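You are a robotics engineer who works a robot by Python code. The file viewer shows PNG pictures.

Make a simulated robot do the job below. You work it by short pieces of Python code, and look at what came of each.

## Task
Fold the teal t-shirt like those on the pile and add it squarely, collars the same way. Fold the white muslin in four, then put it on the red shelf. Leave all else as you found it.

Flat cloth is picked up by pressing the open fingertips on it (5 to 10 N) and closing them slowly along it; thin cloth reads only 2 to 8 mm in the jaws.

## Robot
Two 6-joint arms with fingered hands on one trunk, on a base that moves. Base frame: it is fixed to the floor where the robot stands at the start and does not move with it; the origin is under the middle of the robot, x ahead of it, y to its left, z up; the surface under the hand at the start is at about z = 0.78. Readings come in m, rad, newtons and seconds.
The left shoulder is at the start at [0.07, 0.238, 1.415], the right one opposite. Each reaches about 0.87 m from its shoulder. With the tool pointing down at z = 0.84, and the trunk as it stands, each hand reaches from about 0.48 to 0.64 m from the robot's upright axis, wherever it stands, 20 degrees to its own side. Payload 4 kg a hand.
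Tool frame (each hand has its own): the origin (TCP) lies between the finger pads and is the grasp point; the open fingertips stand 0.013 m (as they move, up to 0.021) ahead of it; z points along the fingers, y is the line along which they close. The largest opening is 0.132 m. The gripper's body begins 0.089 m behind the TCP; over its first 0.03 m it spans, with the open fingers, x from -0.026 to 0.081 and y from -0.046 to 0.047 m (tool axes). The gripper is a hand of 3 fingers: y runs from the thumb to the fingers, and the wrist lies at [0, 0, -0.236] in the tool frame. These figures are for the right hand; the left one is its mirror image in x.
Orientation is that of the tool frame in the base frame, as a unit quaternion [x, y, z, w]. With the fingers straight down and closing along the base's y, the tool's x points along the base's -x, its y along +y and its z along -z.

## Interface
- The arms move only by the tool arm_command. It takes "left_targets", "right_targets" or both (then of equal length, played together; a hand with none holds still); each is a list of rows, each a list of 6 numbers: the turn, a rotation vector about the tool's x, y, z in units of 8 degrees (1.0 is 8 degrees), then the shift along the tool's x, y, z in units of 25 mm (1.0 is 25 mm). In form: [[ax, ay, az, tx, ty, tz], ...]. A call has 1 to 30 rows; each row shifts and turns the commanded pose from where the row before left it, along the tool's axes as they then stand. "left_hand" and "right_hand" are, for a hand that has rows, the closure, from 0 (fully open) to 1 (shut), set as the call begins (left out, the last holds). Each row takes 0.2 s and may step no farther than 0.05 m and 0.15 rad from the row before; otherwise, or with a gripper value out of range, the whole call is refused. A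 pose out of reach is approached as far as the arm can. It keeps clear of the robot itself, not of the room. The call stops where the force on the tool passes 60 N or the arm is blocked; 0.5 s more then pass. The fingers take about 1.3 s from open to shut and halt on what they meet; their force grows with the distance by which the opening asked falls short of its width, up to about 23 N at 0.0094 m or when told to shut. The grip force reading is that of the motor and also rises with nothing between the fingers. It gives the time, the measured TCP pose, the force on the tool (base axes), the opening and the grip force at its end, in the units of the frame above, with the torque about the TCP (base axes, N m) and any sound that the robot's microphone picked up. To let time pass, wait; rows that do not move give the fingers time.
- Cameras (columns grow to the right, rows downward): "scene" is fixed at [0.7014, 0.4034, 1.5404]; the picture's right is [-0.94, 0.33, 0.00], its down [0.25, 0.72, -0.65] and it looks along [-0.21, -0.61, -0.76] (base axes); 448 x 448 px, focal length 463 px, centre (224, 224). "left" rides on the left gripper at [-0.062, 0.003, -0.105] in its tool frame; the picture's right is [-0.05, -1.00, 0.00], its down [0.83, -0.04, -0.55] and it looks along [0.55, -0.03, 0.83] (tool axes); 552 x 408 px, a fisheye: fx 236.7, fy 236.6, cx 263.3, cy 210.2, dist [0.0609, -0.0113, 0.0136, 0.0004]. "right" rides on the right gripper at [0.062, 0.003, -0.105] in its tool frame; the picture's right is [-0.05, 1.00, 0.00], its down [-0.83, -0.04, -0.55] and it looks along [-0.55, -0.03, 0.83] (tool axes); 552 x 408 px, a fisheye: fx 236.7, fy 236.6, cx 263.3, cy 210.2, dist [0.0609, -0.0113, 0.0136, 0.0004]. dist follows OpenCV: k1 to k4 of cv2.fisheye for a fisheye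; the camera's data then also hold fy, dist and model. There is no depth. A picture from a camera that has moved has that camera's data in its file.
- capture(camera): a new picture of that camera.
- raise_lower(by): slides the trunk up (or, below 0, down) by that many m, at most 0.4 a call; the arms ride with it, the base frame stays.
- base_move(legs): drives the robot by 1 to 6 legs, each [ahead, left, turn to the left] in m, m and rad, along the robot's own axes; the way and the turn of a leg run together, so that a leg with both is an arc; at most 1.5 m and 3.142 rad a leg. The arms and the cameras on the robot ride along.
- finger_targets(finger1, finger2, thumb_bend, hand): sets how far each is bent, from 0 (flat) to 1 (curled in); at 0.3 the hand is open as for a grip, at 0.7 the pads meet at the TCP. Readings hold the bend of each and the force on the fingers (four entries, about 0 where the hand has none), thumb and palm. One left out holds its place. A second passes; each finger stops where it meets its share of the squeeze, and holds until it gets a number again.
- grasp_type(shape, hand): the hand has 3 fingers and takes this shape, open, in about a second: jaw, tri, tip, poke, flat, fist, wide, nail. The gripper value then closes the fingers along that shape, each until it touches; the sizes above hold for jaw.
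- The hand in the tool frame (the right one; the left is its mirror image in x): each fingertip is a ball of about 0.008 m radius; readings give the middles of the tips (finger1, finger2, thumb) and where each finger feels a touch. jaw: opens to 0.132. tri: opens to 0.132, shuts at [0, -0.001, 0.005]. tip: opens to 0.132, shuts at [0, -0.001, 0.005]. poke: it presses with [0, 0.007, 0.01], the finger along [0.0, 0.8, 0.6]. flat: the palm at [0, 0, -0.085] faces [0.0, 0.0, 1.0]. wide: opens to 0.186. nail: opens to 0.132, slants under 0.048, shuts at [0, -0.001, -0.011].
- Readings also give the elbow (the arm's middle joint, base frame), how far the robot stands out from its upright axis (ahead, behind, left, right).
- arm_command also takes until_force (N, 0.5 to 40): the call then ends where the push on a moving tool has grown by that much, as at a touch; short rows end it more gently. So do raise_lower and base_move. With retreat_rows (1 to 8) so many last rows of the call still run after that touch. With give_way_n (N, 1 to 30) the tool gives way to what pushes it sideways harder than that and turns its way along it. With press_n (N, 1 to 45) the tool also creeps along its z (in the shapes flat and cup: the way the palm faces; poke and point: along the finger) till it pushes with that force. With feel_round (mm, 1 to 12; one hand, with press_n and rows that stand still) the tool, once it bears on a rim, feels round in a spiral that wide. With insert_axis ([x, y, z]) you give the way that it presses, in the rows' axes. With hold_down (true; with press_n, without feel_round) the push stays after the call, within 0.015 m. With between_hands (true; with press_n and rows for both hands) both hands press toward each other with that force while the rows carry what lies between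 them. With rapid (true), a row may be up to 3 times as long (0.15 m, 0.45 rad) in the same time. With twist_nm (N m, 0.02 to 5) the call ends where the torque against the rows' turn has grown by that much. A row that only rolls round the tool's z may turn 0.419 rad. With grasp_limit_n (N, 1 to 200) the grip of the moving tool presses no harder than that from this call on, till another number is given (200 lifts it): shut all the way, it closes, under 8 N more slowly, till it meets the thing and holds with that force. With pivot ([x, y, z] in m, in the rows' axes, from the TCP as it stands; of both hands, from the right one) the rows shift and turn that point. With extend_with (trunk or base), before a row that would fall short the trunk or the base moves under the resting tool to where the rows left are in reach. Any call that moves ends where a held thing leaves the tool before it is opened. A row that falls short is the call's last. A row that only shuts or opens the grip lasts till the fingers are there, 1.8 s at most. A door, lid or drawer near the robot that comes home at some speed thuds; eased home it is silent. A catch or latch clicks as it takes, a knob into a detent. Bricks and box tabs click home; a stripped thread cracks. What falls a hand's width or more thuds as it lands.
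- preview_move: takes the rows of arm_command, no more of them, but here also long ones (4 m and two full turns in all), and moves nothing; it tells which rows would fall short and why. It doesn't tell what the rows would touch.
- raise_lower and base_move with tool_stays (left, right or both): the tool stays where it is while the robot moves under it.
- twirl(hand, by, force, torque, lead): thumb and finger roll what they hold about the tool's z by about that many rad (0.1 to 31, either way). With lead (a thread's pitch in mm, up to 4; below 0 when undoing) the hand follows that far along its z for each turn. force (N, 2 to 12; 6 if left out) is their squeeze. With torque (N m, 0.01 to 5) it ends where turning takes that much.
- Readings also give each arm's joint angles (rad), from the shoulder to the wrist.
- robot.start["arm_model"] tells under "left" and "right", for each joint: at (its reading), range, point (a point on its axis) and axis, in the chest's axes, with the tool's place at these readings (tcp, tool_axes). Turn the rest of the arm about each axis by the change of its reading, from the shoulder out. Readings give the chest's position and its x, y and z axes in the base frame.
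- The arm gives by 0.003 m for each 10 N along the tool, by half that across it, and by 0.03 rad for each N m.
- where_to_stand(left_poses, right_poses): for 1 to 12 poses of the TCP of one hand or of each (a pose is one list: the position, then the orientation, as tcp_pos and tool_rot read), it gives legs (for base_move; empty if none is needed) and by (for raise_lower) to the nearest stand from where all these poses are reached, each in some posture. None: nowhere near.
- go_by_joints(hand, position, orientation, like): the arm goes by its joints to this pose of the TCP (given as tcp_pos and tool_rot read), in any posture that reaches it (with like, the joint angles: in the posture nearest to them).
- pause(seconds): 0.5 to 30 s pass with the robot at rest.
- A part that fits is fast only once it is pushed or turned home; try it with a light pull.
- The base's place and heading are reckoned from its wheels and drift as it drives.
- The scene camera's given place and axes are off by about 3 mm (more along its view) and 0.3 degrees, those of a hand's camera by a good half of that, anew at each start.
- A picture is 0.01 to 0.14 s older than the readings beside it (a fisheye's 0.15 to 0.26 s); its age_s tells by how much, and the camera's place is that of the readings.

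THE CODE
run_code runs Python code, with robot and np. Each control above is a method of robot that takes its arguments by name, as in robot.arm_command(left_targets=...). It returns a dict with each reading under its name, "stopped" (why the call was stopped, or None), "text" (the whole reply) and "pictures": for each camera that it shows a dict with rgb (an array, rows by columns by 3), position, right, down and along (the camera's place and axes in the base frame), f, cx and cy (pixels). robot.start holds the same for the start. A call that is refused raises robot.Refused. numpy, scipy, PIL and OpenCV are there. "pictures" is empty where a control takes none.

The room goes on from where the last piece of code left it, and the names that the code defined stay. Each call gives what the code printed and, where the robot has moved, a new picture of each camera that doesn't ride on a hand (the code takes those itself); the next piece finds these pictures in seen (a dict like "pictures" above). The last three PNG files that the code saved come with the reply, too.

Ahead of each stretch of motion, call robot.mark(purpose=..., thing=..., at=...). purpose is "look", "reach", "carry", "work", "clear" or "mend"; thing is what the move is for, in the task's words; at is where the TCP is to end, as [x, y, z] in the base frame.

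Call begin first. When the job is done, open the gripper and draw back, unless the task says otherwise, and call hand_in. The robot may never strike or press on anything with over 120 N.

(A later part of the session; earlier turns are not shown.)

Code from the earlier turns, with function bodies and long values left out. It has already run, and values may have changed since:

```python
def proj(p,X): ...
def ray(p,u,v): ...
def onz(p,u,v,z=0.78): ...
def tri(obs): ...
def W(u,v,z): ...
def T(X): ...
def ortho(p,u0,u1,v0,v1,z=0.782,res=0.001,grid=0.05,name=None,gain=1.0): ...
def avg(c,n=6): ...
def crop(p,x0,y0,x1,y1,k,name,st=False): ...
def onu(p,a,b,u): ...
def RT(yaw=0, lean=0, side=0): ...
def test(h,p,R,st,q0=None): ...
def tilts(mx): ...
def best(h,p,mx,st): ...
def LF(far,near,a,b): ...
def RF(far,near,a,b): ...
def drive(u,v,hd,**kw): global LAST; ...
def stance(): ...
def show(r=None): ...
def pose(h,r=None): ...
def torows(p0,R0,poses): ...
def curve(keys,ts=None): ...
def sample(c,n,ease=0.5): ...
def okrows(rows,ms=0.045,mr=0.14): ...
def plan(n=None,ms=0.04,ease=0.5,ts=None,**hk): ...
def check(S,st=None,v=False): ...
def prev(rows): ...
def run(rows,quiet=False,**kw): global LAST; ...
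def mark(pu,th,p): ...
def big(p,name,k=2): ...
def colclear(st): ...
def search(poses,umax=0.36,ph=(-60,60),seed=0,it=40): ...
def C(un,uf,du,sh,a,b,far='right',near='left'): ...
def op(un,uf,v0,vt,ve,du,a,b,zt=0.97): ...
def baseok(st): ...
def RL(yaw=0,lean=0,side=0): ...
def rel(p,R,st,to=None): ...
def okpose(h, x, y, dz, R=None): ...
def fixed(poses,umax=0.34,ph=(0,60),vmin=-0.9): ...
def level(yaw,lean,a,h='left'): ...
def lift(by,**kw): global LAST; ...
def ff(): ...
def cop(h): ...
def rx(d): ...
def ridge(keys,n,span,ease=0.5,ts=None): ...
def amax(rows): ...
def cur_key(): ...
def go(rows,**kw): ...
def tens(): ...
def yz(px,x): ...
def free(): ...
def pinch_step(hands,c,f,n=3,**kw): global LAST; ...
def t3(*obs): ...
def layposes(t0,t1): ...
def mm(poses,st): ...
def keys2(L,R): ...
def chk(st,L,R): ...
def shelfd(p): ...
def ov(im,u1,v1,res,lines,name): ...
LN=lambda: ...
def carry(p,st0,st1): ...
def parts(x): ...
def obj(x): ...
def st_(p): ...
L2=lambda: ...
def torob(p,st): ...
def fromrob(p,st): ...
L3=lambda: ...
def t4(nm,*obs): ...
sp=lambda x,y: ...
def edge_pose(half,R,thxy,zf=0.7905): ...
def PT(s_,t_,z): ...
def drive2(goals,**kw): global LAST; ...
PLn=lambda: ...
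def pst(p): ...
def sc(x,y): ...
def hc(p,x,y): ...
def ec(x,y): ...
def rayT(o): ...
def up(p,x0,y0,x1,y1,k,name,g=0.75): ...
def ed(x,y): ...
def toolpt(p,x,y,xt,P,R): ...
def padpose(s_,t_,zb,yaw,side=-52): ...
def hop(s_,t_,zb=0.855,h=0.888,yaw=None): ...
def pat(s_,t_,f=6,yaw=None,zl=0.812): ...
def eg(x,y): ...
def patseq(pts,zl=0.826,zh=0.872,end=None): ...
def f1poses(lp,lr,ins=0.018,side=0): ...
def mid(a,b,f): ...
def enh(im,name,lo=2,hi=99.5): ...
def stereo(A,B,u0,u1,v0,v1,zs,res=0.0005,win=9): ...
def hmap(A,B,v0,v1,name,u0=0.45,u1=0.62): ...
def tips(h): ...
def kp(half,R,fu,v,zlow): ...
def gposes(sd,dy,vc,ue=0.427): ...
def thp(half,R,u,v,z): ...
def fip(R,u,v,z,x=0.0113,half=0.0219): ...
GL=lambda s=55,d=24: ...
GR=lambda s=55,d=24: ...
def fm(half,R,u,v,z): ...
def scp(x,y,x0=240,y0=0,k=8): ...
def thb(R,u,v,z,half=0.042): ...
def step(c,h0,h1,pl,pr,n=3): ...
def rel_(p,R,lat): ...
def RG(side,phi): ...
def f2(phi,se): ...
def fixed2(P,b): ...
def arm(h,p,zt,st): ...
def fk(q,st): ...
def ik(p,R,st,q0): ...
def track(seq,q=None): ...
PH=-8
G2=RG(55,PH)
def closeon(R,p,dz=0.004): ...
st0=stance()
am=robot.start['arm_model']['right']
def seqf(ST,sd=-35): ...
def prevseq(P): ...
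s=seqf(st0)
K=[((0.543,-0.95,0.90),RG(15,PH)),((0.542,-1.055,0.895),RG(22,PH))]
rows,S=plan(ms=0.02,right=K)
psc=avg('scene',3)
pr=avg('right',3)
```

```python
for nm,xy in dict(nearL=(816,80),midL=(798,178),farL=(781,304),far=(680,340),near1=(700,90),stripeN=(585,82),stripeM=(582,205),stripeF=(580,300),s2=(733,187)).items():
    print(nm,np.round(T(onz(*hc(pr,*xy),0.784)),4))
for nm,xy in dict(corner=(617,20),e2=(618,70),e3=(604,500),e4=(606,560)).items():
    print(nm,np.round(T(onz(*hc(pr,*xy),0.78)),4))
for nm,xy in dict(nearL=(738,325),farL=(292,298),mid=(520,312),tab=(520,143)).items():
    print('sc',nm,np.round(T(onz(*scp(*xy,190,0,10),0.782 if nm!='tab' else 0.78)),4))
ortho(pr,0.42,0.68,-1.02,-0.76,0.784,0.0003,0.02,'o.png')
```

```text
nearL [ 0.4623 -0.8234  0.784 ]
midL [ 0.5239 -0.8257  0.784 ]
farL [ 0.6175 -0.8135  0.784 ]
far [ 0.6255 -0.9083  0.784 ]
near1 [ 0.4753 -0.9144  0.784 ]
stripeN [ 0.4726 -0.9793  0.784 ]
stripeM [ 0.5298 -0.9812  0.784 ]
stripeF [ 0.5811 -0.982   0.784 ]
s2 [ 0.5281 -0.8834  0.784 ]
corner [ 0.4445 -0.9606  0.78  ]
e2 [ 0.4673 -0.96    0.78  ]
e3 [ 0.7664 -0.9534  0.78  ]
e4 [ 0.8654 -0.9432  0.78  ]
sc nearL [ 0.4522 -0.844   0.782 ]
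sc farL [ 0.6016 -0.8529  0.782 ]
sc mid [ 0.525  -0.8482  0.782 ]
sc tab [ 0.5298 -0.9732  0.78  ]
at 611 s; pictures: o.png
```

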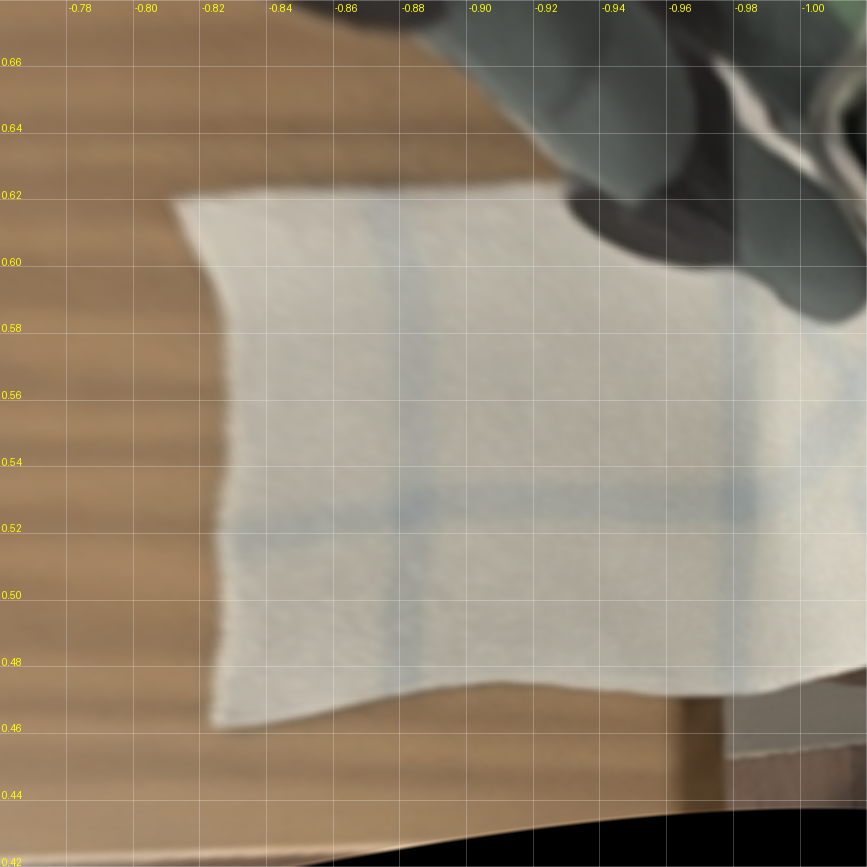

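```python
def fine(K,ST,p0,R0,n=8):
    c=curve([(np.array(p0),R0)]+[(np.array(p),R) for p,R in K]); return [(*c(t),ST) for t in np.linspace(0,1,n*len(K)+1)[1:]]
for v in (-0.74,-0.72,-0.70):
    ST=np.array([-0.033,v,1.3467,23.86]); dv=v+0.805
    s=fine([((0.543,-0.99,0.925),RG(5,PH))],st0,*pose('right'))
    s+=fine([((0.542,-0.875,0.865),RG(-28,PH)),((0.541,-0.85,0.812),RG(-42,PH)),((0.541,-0.80,0.84),RG(-42,PH)),((0.541,-0.90,0.90),RG(10,PH)),((0.541,-1.01,0.84),RG(50,PH)),((0.54,-0.99,0.785),G2),((0.54,-0.95,0.786),G2),((0.54,-0.97,0.792),G2)],ST,(0.543,-0.99+dv,0.925),RG(5,PH))
    print(v); print(np.round(track(s)[7::8],2))
```

```text
-0.74
[[ 0.02  0.71  0.    1.85  0.73 -1.64 -0.96]
 [ 0.17  0.23  0.    1.73 -0.08 -1.87 -1.23]
 [ 0.31 -0.09  0.    1.21 -0.75 -1.67 -1.19]
 [ 0.39 -0.2   0.    1.15 -0.85 -1.73 -1.17]
 [ 0.25  0.    0.    1.61 -0.38 -1.84 -1.29]
 [ 0.05  0.56  0.    1.81  0.6  -1.65 -1.01]
 [-0.25  1.02  0.    1.59  1.51 -1.01 -1.3 ]
 [-0.11  0.88  0.    1.03  1.96 -1.19 -1.95]
 [ 0.08  0.69  0.    0.73  1.87 -1.28 -2.12]]
-0.72
[[ 0.02  0.71  0.    1.85  0.73 -1.64 -0.96]
 [ 0.15  0.28  0.    1.74 -0.02 -1.87 -1.22]
 [ 0.27 -0.05  0.    1.26 -0.72 -1.67 -1.21]
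 [ 0.36 -0.17  0.    1.21 -0.83 -1.74 -1.21]
 [ 0.22  0.06  0.    1.64 -0.32 -1.85 -1.28]
 [ 0.02  0.64  0.    1.81  0.67 -1.6  -1.  ]
 [-0.29  1.07  0.    1.56  1.6  -0.98 -1.36]
 [-0.09  0.89  0.    0.96  1.98 -1.23 -2.  ]
 [ 0.13  0.71  0.    0.63  1.88 -1.32 -2.18]]
-0.7
[[ 0.02  0.71  0.    1.85  0.73 -1.64 -0.96]
 [ 0.14  0.32  0.    1.75  0.02 -1.86 -1.21]
 [ 0.24 -0.01  0.    1.3  -0.68 -1.68 -1.23]
 [ 0.32 -0.13  0.    1.27 -0.8  -1.74 -1.23]
 [ 0.2   0.12  0.    1.66 -0.26 -1.86 -1.28]
 [-0.02  0.72  0.    1.8   0.75 -1.55 -0.99]
 [-0.33  1.12  0.    1.52  1.69 -0.95 -1.43]
 [-0.06  0.9   0.    0.87  1.99 -1.28 -2.06]
 [ 0.59  0.7   0.   -0.12  1.65 -1.46 -2.56]]
at 611 s; pictures: none, as the robot has not moved
```

```python
K=[((0.542,-1.061,0.897),RG(22,PH)),((0.542,-1.03,0.912),RG(14,PH)),((0.543,-0.985,0.918),RG(4,PH))]
rows,S=plan(ms=0.02,right=K)
print(len(rows['right']))
mark('work','white muslin',(0.543,-0.892,0.918))
go(rows,quiet=True)
pr_a=robot.capture(camera='right')['pictures']['right']
drive(-0.033,-0.712,23.86); ff()
psc=avg('scene',3); pr=avg('right',3)
crop(psc,190,0,290,80,10,'sc.png'); big(pr,'r.png'); big(pr_a,'ra.png')
```

```text
7
t 614.8 stopped None stance [-0.0306 -0.7109  1.3467 24.3178]
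  left [ 0.2094 -0.299   0.9433] F [-0.2, -0.2, 0.2] w 0.053 g 0.0 q [-0.53  0.53  0.    2.42  0.28 -1.21  0.32]
  right [ 0.5434 -0.8902  0.9183] F [2.1, -0.9, -0.9] w 0.0 g 13.4 q [ 0.02  0.67  0.    1.86  0.67 -1.67 -0.97]
  left fingers [0.0, 0.1, 0.0, 0.1, 0.1, 0.1] tips [[-0.0118, 0.0347, 0.0044], [0.0124, 0.0343, 0.0046], [0.0002, -0.036, 0.0046]] tipz [0.9596 0.9593 0.9188]
  right fingers [0.1, 0.1, 0.0, 0.0, 0.0, 0.0] tips [[0.0122, 0.0033, 0.0069], [-0.0119, 0.004, 0.007], [-0.0002, -0.0078, 0.0055]] tipz [0.91   0.9133 0.9124]
at 616 s; pictures: scene, sc.png, r.png, ra.png
```

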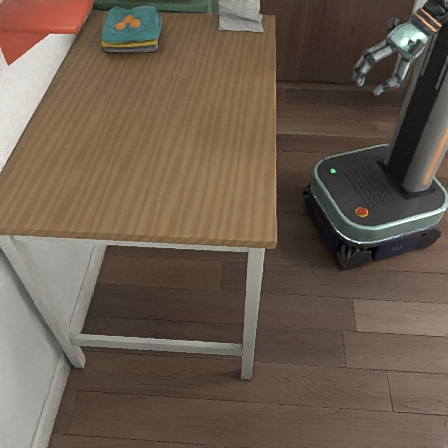

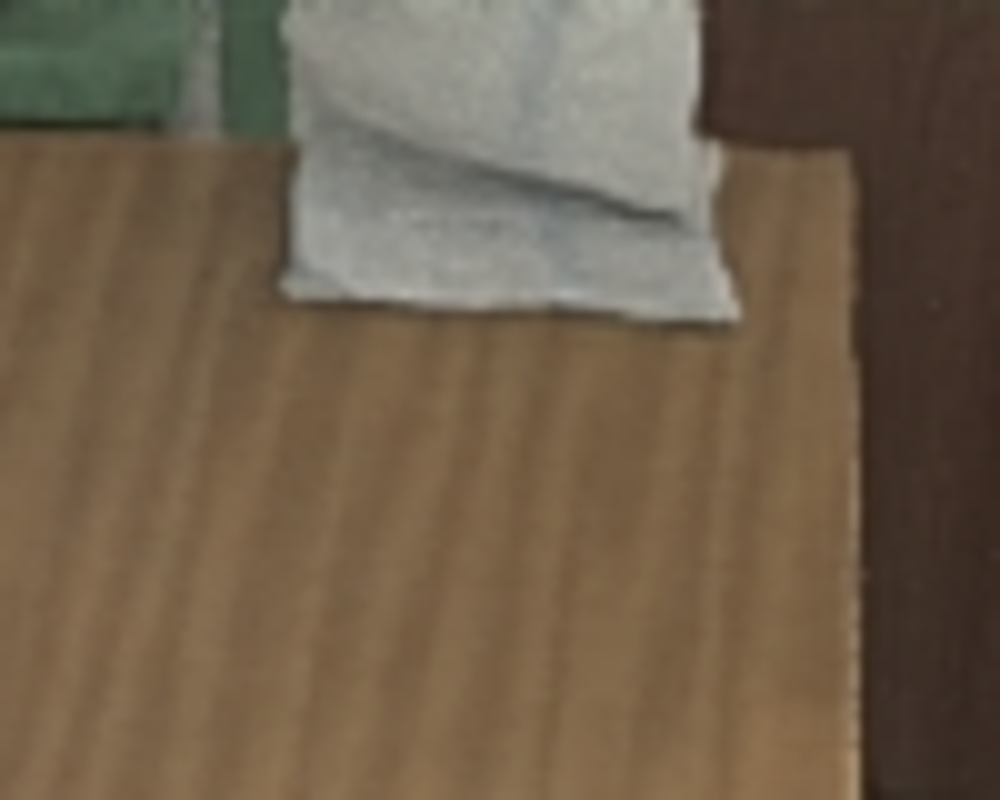

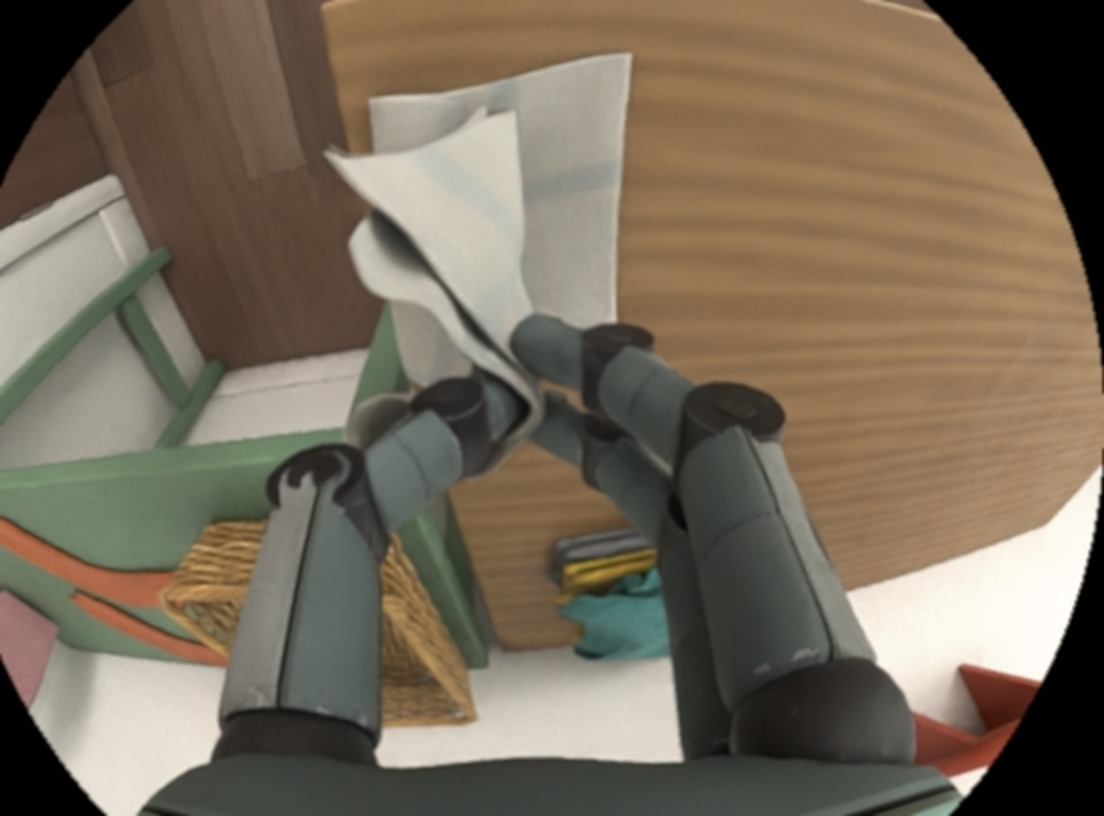

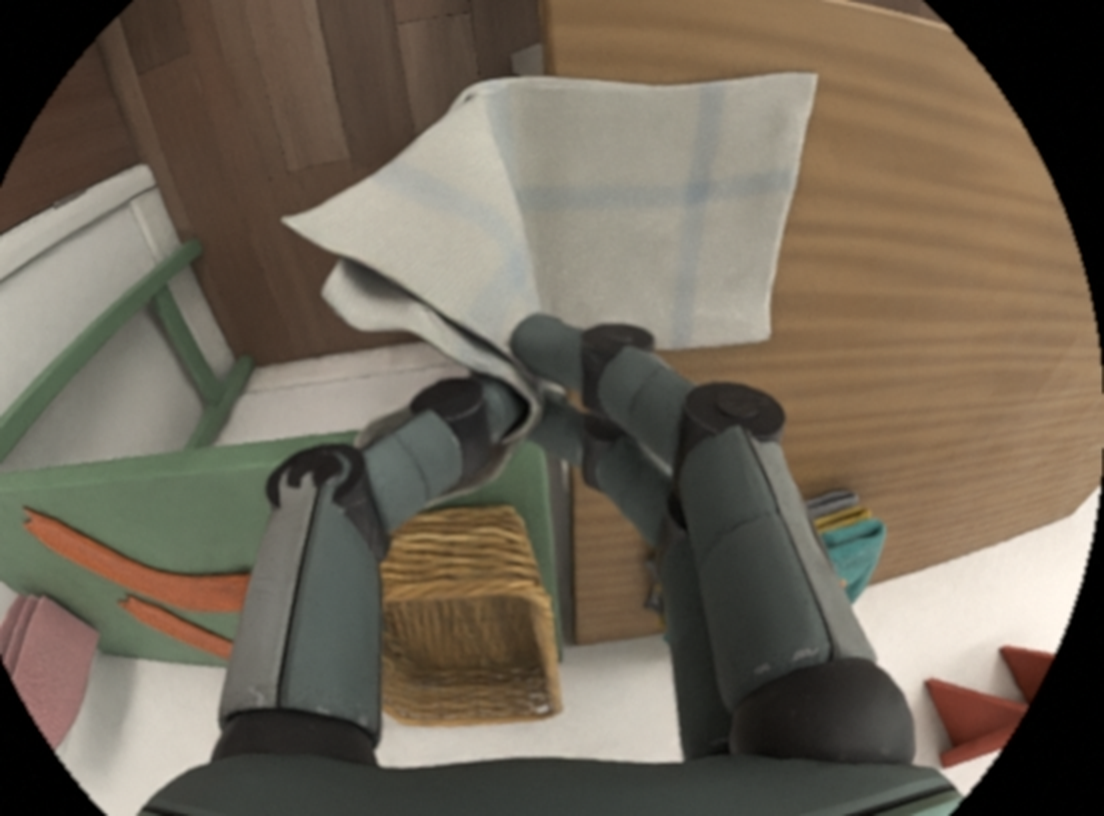

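```python
for nm,xy in dict(nearL=(631,54),midL=(619,175),farL=(615,315)).items():
    print(nm,np.round(T(onz(*hc(pr,*xy),0.786)),4))
for nm,xy in dict(corner=(325,6),e2=(350,140)).items():
    print(nm,np.round(T(onz(*hc(pr,*xy),0.78)),4))
K=[((0.542,-0.862,0.888),RG(-20,PH)),((0.541,-0.848,0.845),RG(-38,PH))]
rows,S=plan(ms=0.015,right=K)
print(len(rows['right']))
mark('work','white muslin',(0.541,-0.848,0.812))
go(rows); ff()
psc=avg('scene',3); pr=avg('right',3)
crop(psc,190,0,290,80,10,'sc.png'); big(pr,'r.png')
```

```text
nearL [ 0.4615 -0.8316  0.786 ]
midL [ 0.5181 -0.8359  0.786 ]
farL [ 0.596  -0.8344  0.786 ]
corner [ 0.4285 -0.9613  0.78  ]
e2 [ 0.491  -0.9604  0.78  ]
8
t 618.7 stopped None stance [-0.0306 -0.711   1.3467 24.3178]
  left [ 0.2091 -0.2982  0.9429] F [0.2, -0.1, -0.2] w 0.053 g 0.1 q [-0.53  0.53  0.    2.42  0.28 -1.21  0.32]
  right [ 0.5408 -0.8488  0.8444] F [1.4, -0.4, 0.5] w 0.0 g 14.0 q [ 0.25 -0.06  0.    1.36 -0.72 -1.74 -1.26]
  left fingers [0.1, 0.0, 0.0, 0.0, 0.0, 0.0] tips [[-0.0118, 0.0347, 0.0044], [0.0124, 0.0343, 0.0046], [0.0002, -0.036, 0.0046]] tipz [0.9592 0.9589 0.9184]
  right fingers [0.0, 0.1, 0.1, 0.1, 0.0, 0.0] tips [[0.0122, 0.0033, 0.0069], [-0.012, 0.004, 0.0059], [-0.0002, -0.0078, 0.0055]] tipz [0.8357 0.8386 0.8449]
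at 620 s; pictures: scene, sc.png, r.png
```

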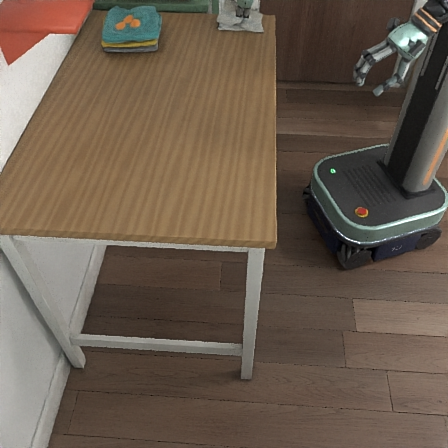

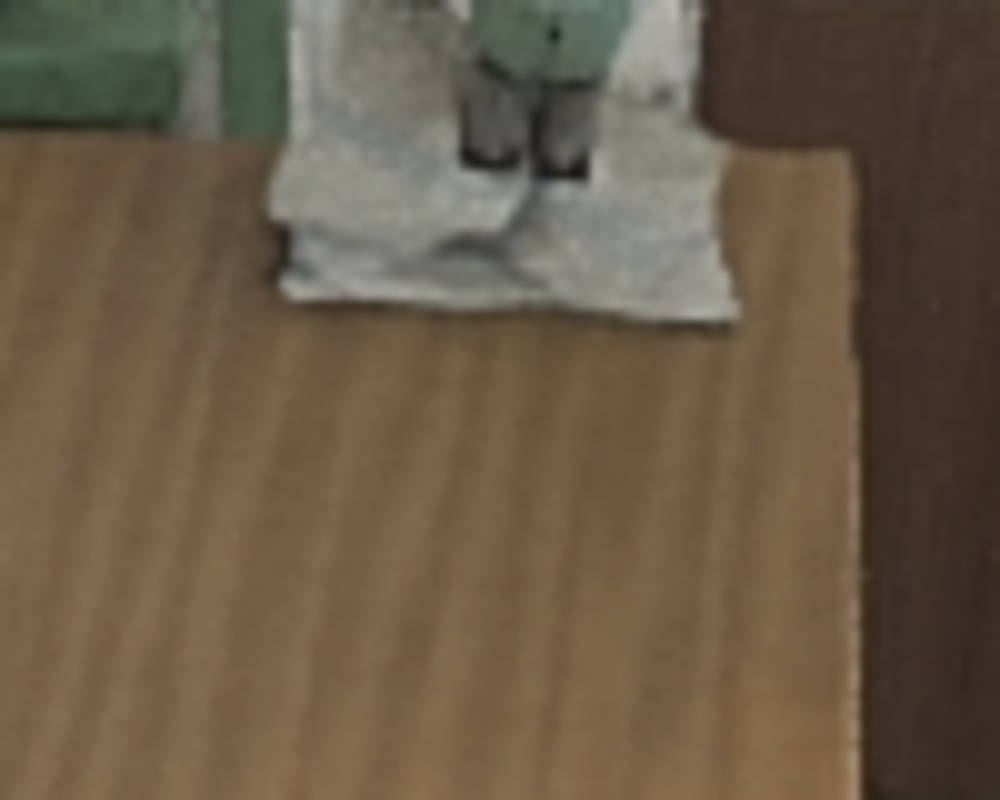

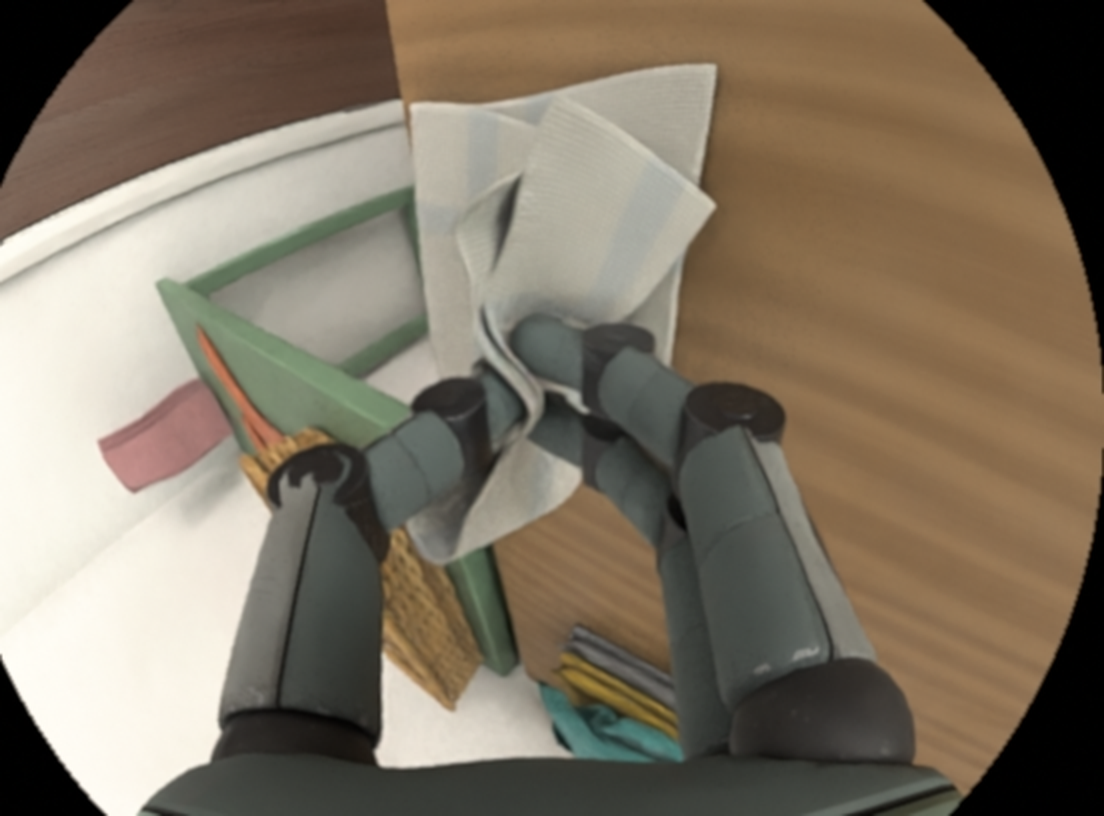

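```python
K=[((0.542,-0.875,0.888),RG(-24,PH)),((0.543,-0.935,0.914),RG(-8,PH)),((0.543,-1.0,0.908),RG(0,PH))]
rows,S=plan(ms=0.02,right=K)
print(len(rows['right']))
K2=[((0.542,-0.955,0.892),RG(-22,PH)),((0.542,-0.905,0.862),RG(-38,PH)),((0.541,-0.872,0.835),RG(-45,PH)),((0.541,-0.852,0.814),RG(-46,PH))]
s=[(p,R,stance()) for p,R in S['right']]+fine(K2,stance(),*K[-1],n=3)
print(np.round(track(s)[::2],2))
prevseq(K+K2)
mark('mend','white muslin',K[-1][0])
go(rows); ff()
psc=avg('scene',3); pr=avg('right',3)
crop(psc,190,0,290,80,10,'sc.png'); big(pr,'r.png')
```

```text
12
[[ 0.24 -0.03  0.    1.41 -0.67 -1.76 -1.27]
 [ 0.21  0.05  0.    1.57 -0.5  -1.83 -1.31]
 [ 0.16  0.21  0.    1.72 -0.21 -1.89 -1.27]
 [ 0.09  0.48  0.    1.82  0.23 -1.87 -1.12]
 [-0.03  0.76  0.    1.84  0.62 -1.68 -0.99]
 [-0.17  1.    0.    1.81  0.88 -1.44 -0.94]
 [-0.15  0.97  0.    1.8   0.81 -1.48 -0.95]
 [-0.03  0.72  0.    1.81  0.47 -1.72 -1.04]
 [ 0.05  0.49  0.    1.77  0.1  -1.84 -1.18]
 [ 0.11  0.28  0.    1.68 -0.25 -1.85 -1.29]
 [ 0.18  0.09  0.    1.51 -0.58 -1.79 -1.32]
 [ 0.27 -0.05  0.    1.23 -0.83 -1.7  -1.21]]
every row is in reach
right fingertips at the last pose, as now bent (base frame): [[0.154, -0.995, 0.807], [0.177, -1.001, 0.809], [0.163, -1.004, 0.817]]
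t 624.2 stopped None stance [-0.0306 -0.711   1.3467 24.3178]
  left [ 0.2096 -0.2992  0.9433] F [0.1, -0.2, 0.0] w 0.053 g 0.2 q [-0.53  0.53  0.    2.41  0.28 -1.21  0.32]
  right [ 0.5434 -0.9999  0.9085] F [1.8, -0.8, -0.6] w 0.0 g 14.2 q [-0.21  1.07  0.    1.79  0.96 -1.36 -0.95]
  left fingers [0.0, 0.0, 0.0, 0.0, 0.1, 0.1] tips [[-0.0118, 0.0347, 0.0044], [0.0124, 0.0343, 0.0046], [0.0002, -0.036, 0.0046]] tipz [0.9596 0.9593 0.9188]
  right fingers [0.0, 0.0, 0.0, 0.0, 0.0, 0.0] tips [[0.0122, 0.0033, 0.0069], [-0.012, 0.004, 0.0059], [-0.0002, -0.0078, 0.0055]] tipz [0.9    0.9043 0.9031]
at 625 s; pictures: scene, sc.png, r.png
```

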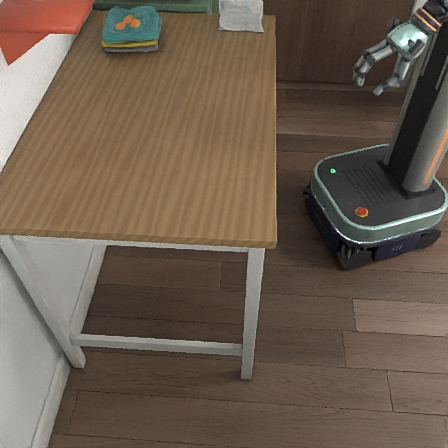

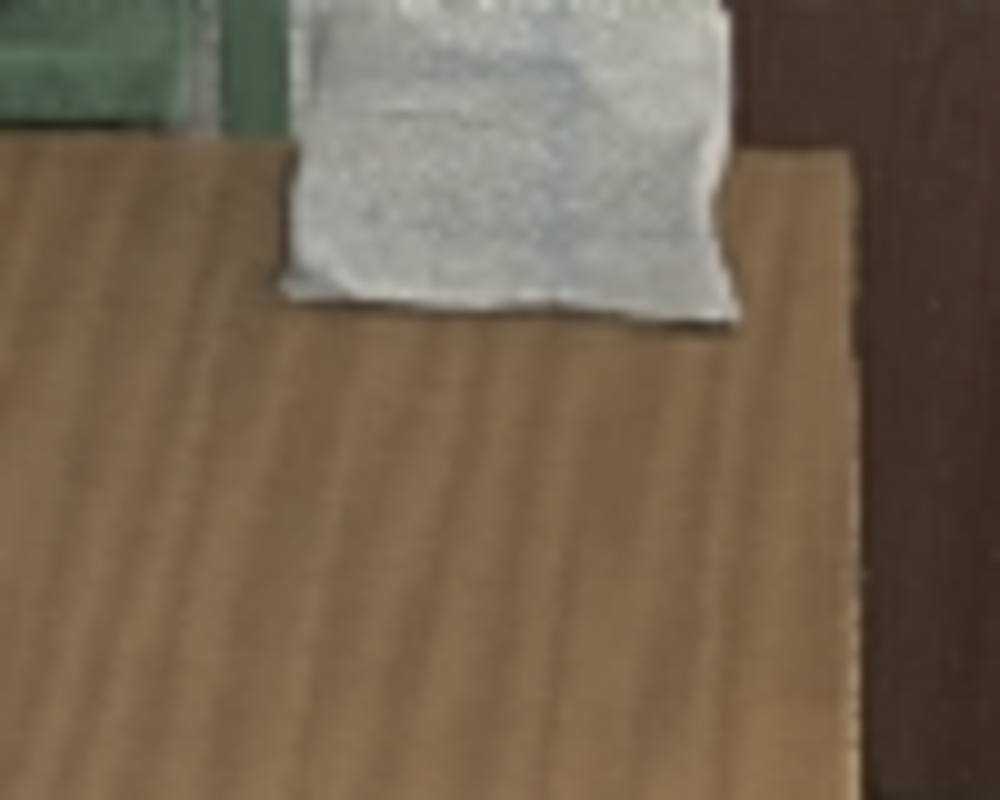

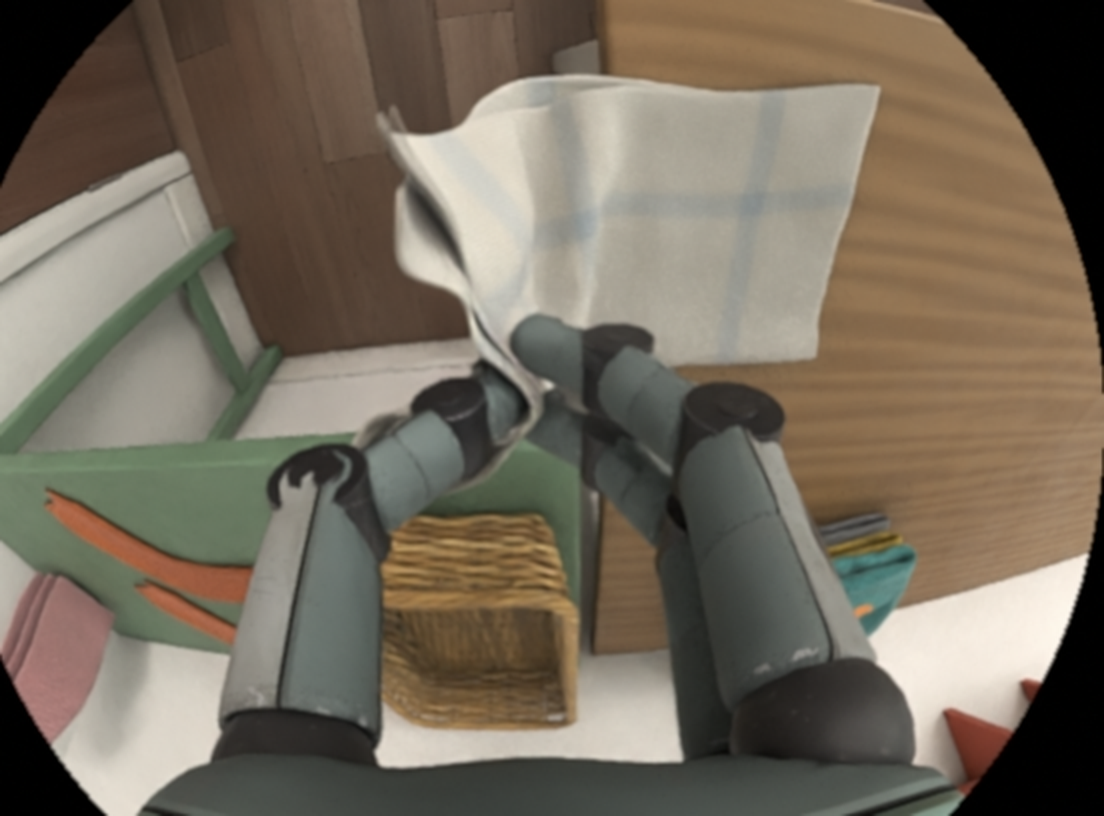

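```python
K2=[((0.542,-0.96,0.889),RG(-22,PH)),((0.542,-0.912,0.858),RG(-38,PH)),((0.541,-0.872,0.828),RG(-46,PH))]
rows,S=plan(ms=0.015,right=K2)
print(len(rows['right']))
mark('work','white muslin',(0.541,-0.85,0.812))
go(rows); ff()
psc=avg('scene',3); pr=avg('right',3)
crop(psc,190,0,290,80,10,'sc.png'); big(pr,'r.png')
```

```text
16
t 629.3 stopped None stance [-0.0306 -0.711   1.3467 24.3178]
  left [ 0.2091 -0.2983  0.943 ] F [-0.2, 0.0, -0.4] w 0.053 g 0.1 q [-0.53  0.53  0.    2.42  0.28 -1.21  0.32]
  right [ 0.5408 -0.8708  0.8287] F [1.1, -0.8, 0.5] w 0.0 g 14.2 q [ 0.26 -0.06  0.    1.24 -0.84 -1.69 -1.21]
  left fingers [0.0, 0.1, 0.0, 0.0, 0.0, 0.0] tips [[-0.0118, 0.0347, 0.0044], [0.0124, 0.0343, 0.0046], [0.0002, -0.036, 0.0046]] tipz [0.9593 0.959  0.9185]
  right fingers [0.0, 0.0, 0.0, 0.1, 0.0, 0.0] tips [[0.0122, 0.0033, 0.0069], [-0.012, 0.004, 0.0059], [-0.0002, -0.0078, 0.0055]] tipz [0.8203 0.823  0.8305]
at 629 s; pictures: scene, sc.png, r.png
```

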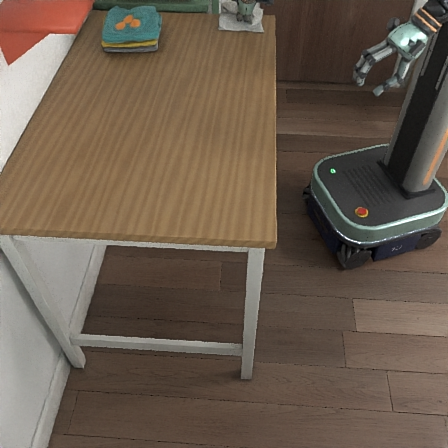

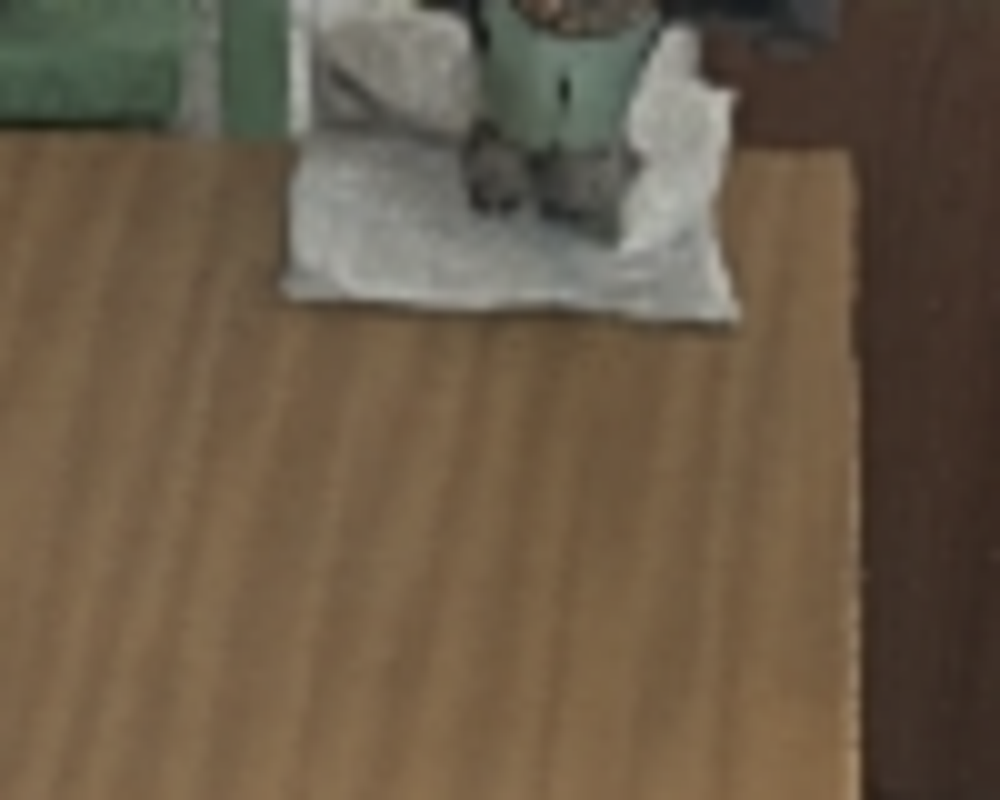

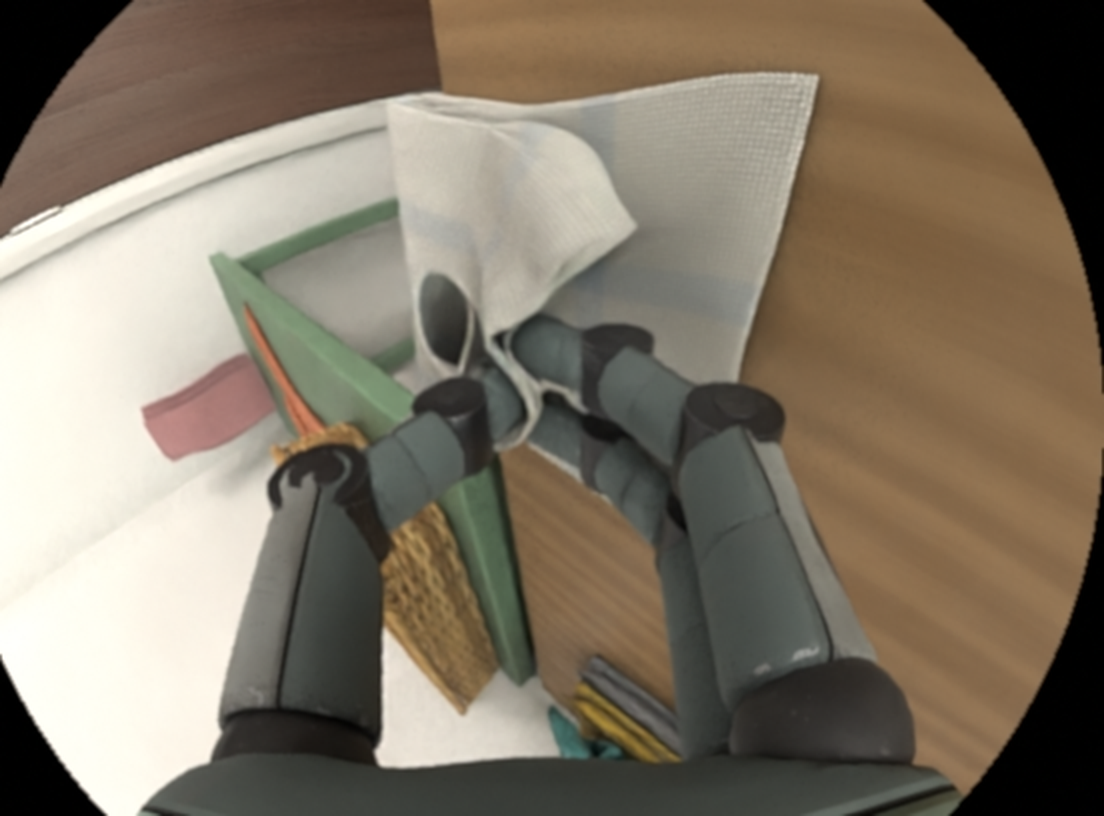

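```python
pr=avg('right',6); pr_f2=pr
crop(pr,170,25,430,250,4,'r.png')
psc=avg('scene',10); crop(psc,205,0,280,45,14,'sc.png')
ortho(pr,0.42,0.68,-1.02,-0.76,0.79,0.0003,0.02,'o.png')
for z in (0.79,0.80,0.81,0.82):
    print(z,[np.round(T(onz(*hc(pr,*xy),z)),3)[:2] for xy in ((636,227),(388,102),(403,260),(560,128),(440,275))])
print(T(pr['position']))
```

```text
0.79 [array([ 0.504, -0.867]), array([ 0.473, -0.983]), array([ 0.546, -0.995]), array([ 0.481, -0.893]), array([ 0.546, -0.965])]
0.8 [array([ 0.5  , -0.861]), array([ 0.472, -0.966]), array([ 0.538, -0.976]), array([ 0.479, -0.884]), array([ 0.538, -0.949])]
0.81 [array([ 0.496, -0.854]), array([ 0.471, -0.948]), array([ 0.53 , -0.957]), array([ 0.477, -0.875]), array([ 0.53 , -0.933])]
0.82 [array([ 0.492, -0.848]), array([ 0.47, -0.93]), array([ 0.522, -0.938]), array([ 0.476, -0.866]), array([ 0.522, -0.917])]
[ 0.4626 -0.8007  0.8925]
at 629 s; pictures: r.png, sc.png, o.png
```

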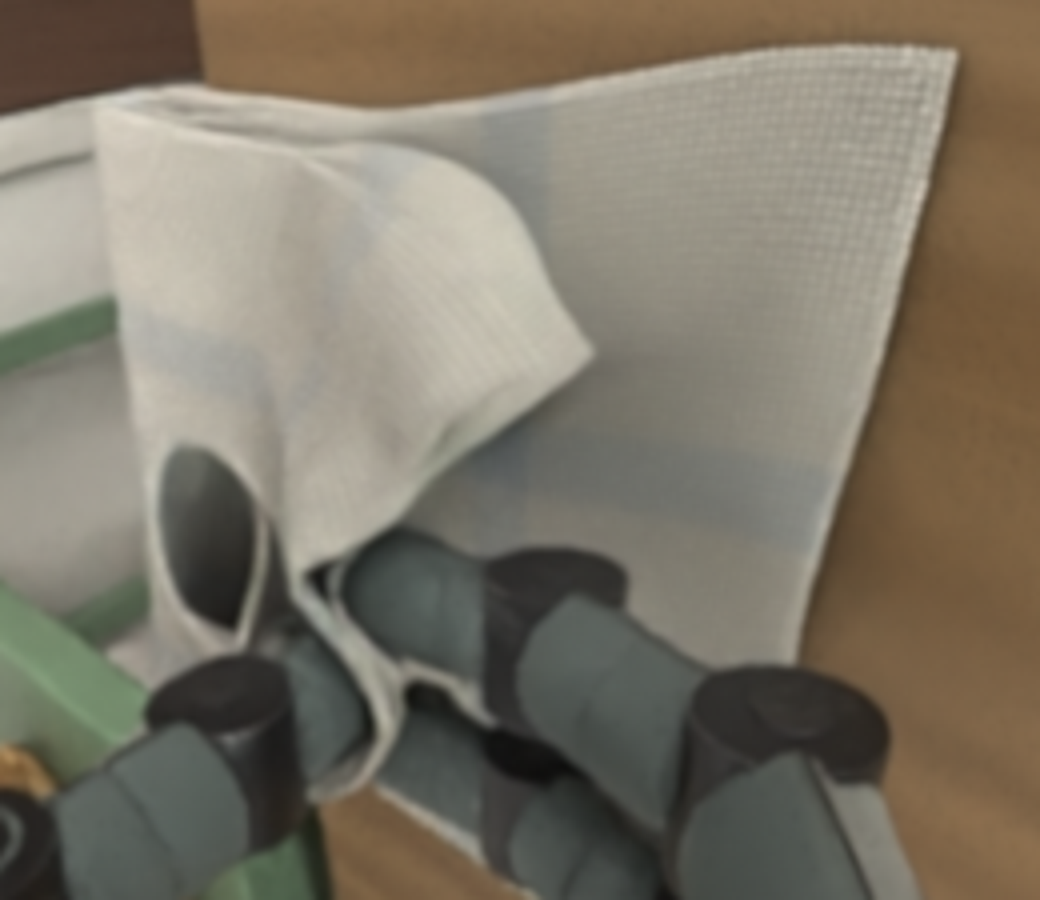

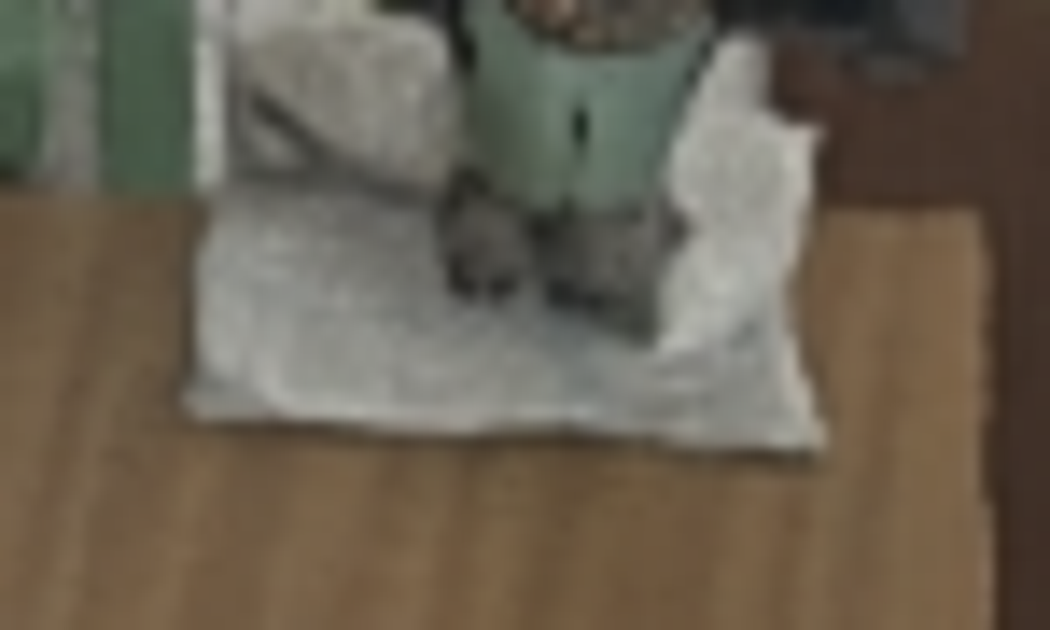

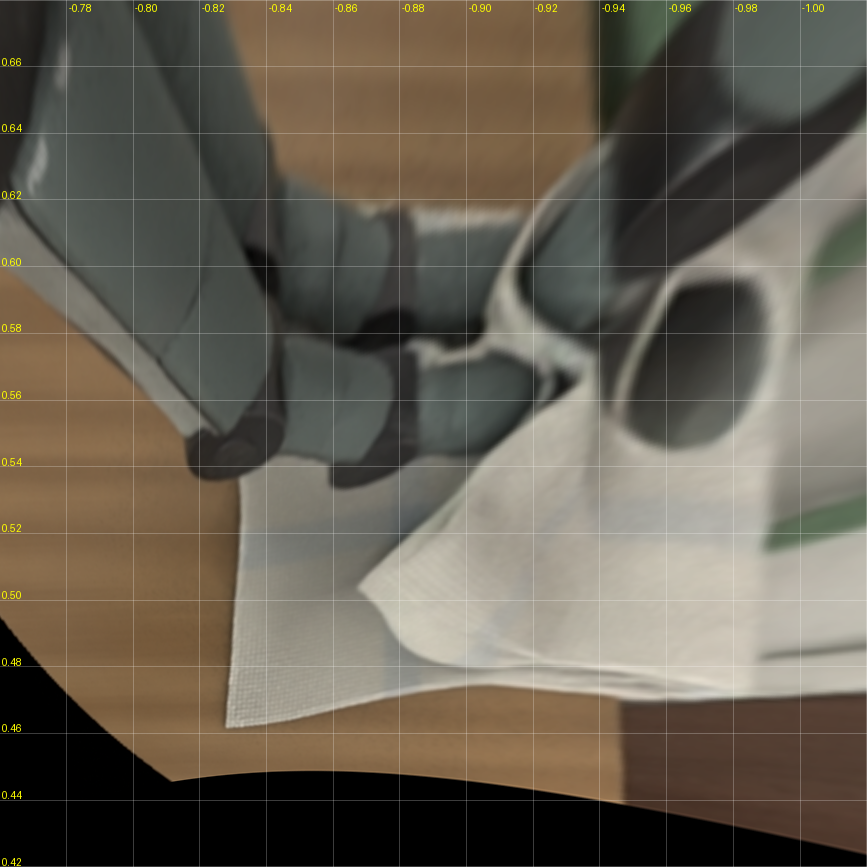

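```python
K2=[((0.541,-0.845,0.819),RG(-46,PH))]
rows,S=plan(ms=0.008,right=K2)
print(len(rows['right']))
mark('work','white muslin',K2[-1][0])
go(rows); ff()
psc=avg('scene',6); pr=avg('right',4)
crop(psc,205,0,280,45,14,'sc.png'); big(pr,'r.png')
ortho(pr,0.42,0.68,-1.02,-0.76,0.79,0.0003,0.02,'o.png')
```

```text
5
t 630.6 stopped None stance [-0.0306 -0.711   1.3467 24.3178]
  left [ 0.2092 -0.2981  0.9429] F [0.1, 0.1, -0.4] w 0.053 g 0.0 q [-0.53  0.53  0.    2.42  0.28 -1.21  0.32]
  right [ 0.5413 -0.8461  0.8192] F [1.3, -0.5, 0.3] w 0.0 g 13.6 q [ 0.31 -0.1   0.    1.13 -0.87 -1.67 -1.16]
  left fingers [0.1, 0.0, 0.0, 0.0, 0.0, 0.0] tips [[-0.0118, 0.0347, 0.0044], [0.0124, 0.0343, 0.0046], [0.0002, -0.036, 0.0046]] tipz [0.9592 0.9589 0.9184]
  right fingers [0.0, 0.1, 0.1, 0.0, 0.0, 0.0] tips [[0.0122, 0.0033, 0.0069], [-0.012, 0.004, 0.0059], [-0.0002, -0.0078, 0.0055]] tipz [0.8109 0.8134 0.821 ]
at 631 s; pictures: scene, sc.png, r.png, o.png
```

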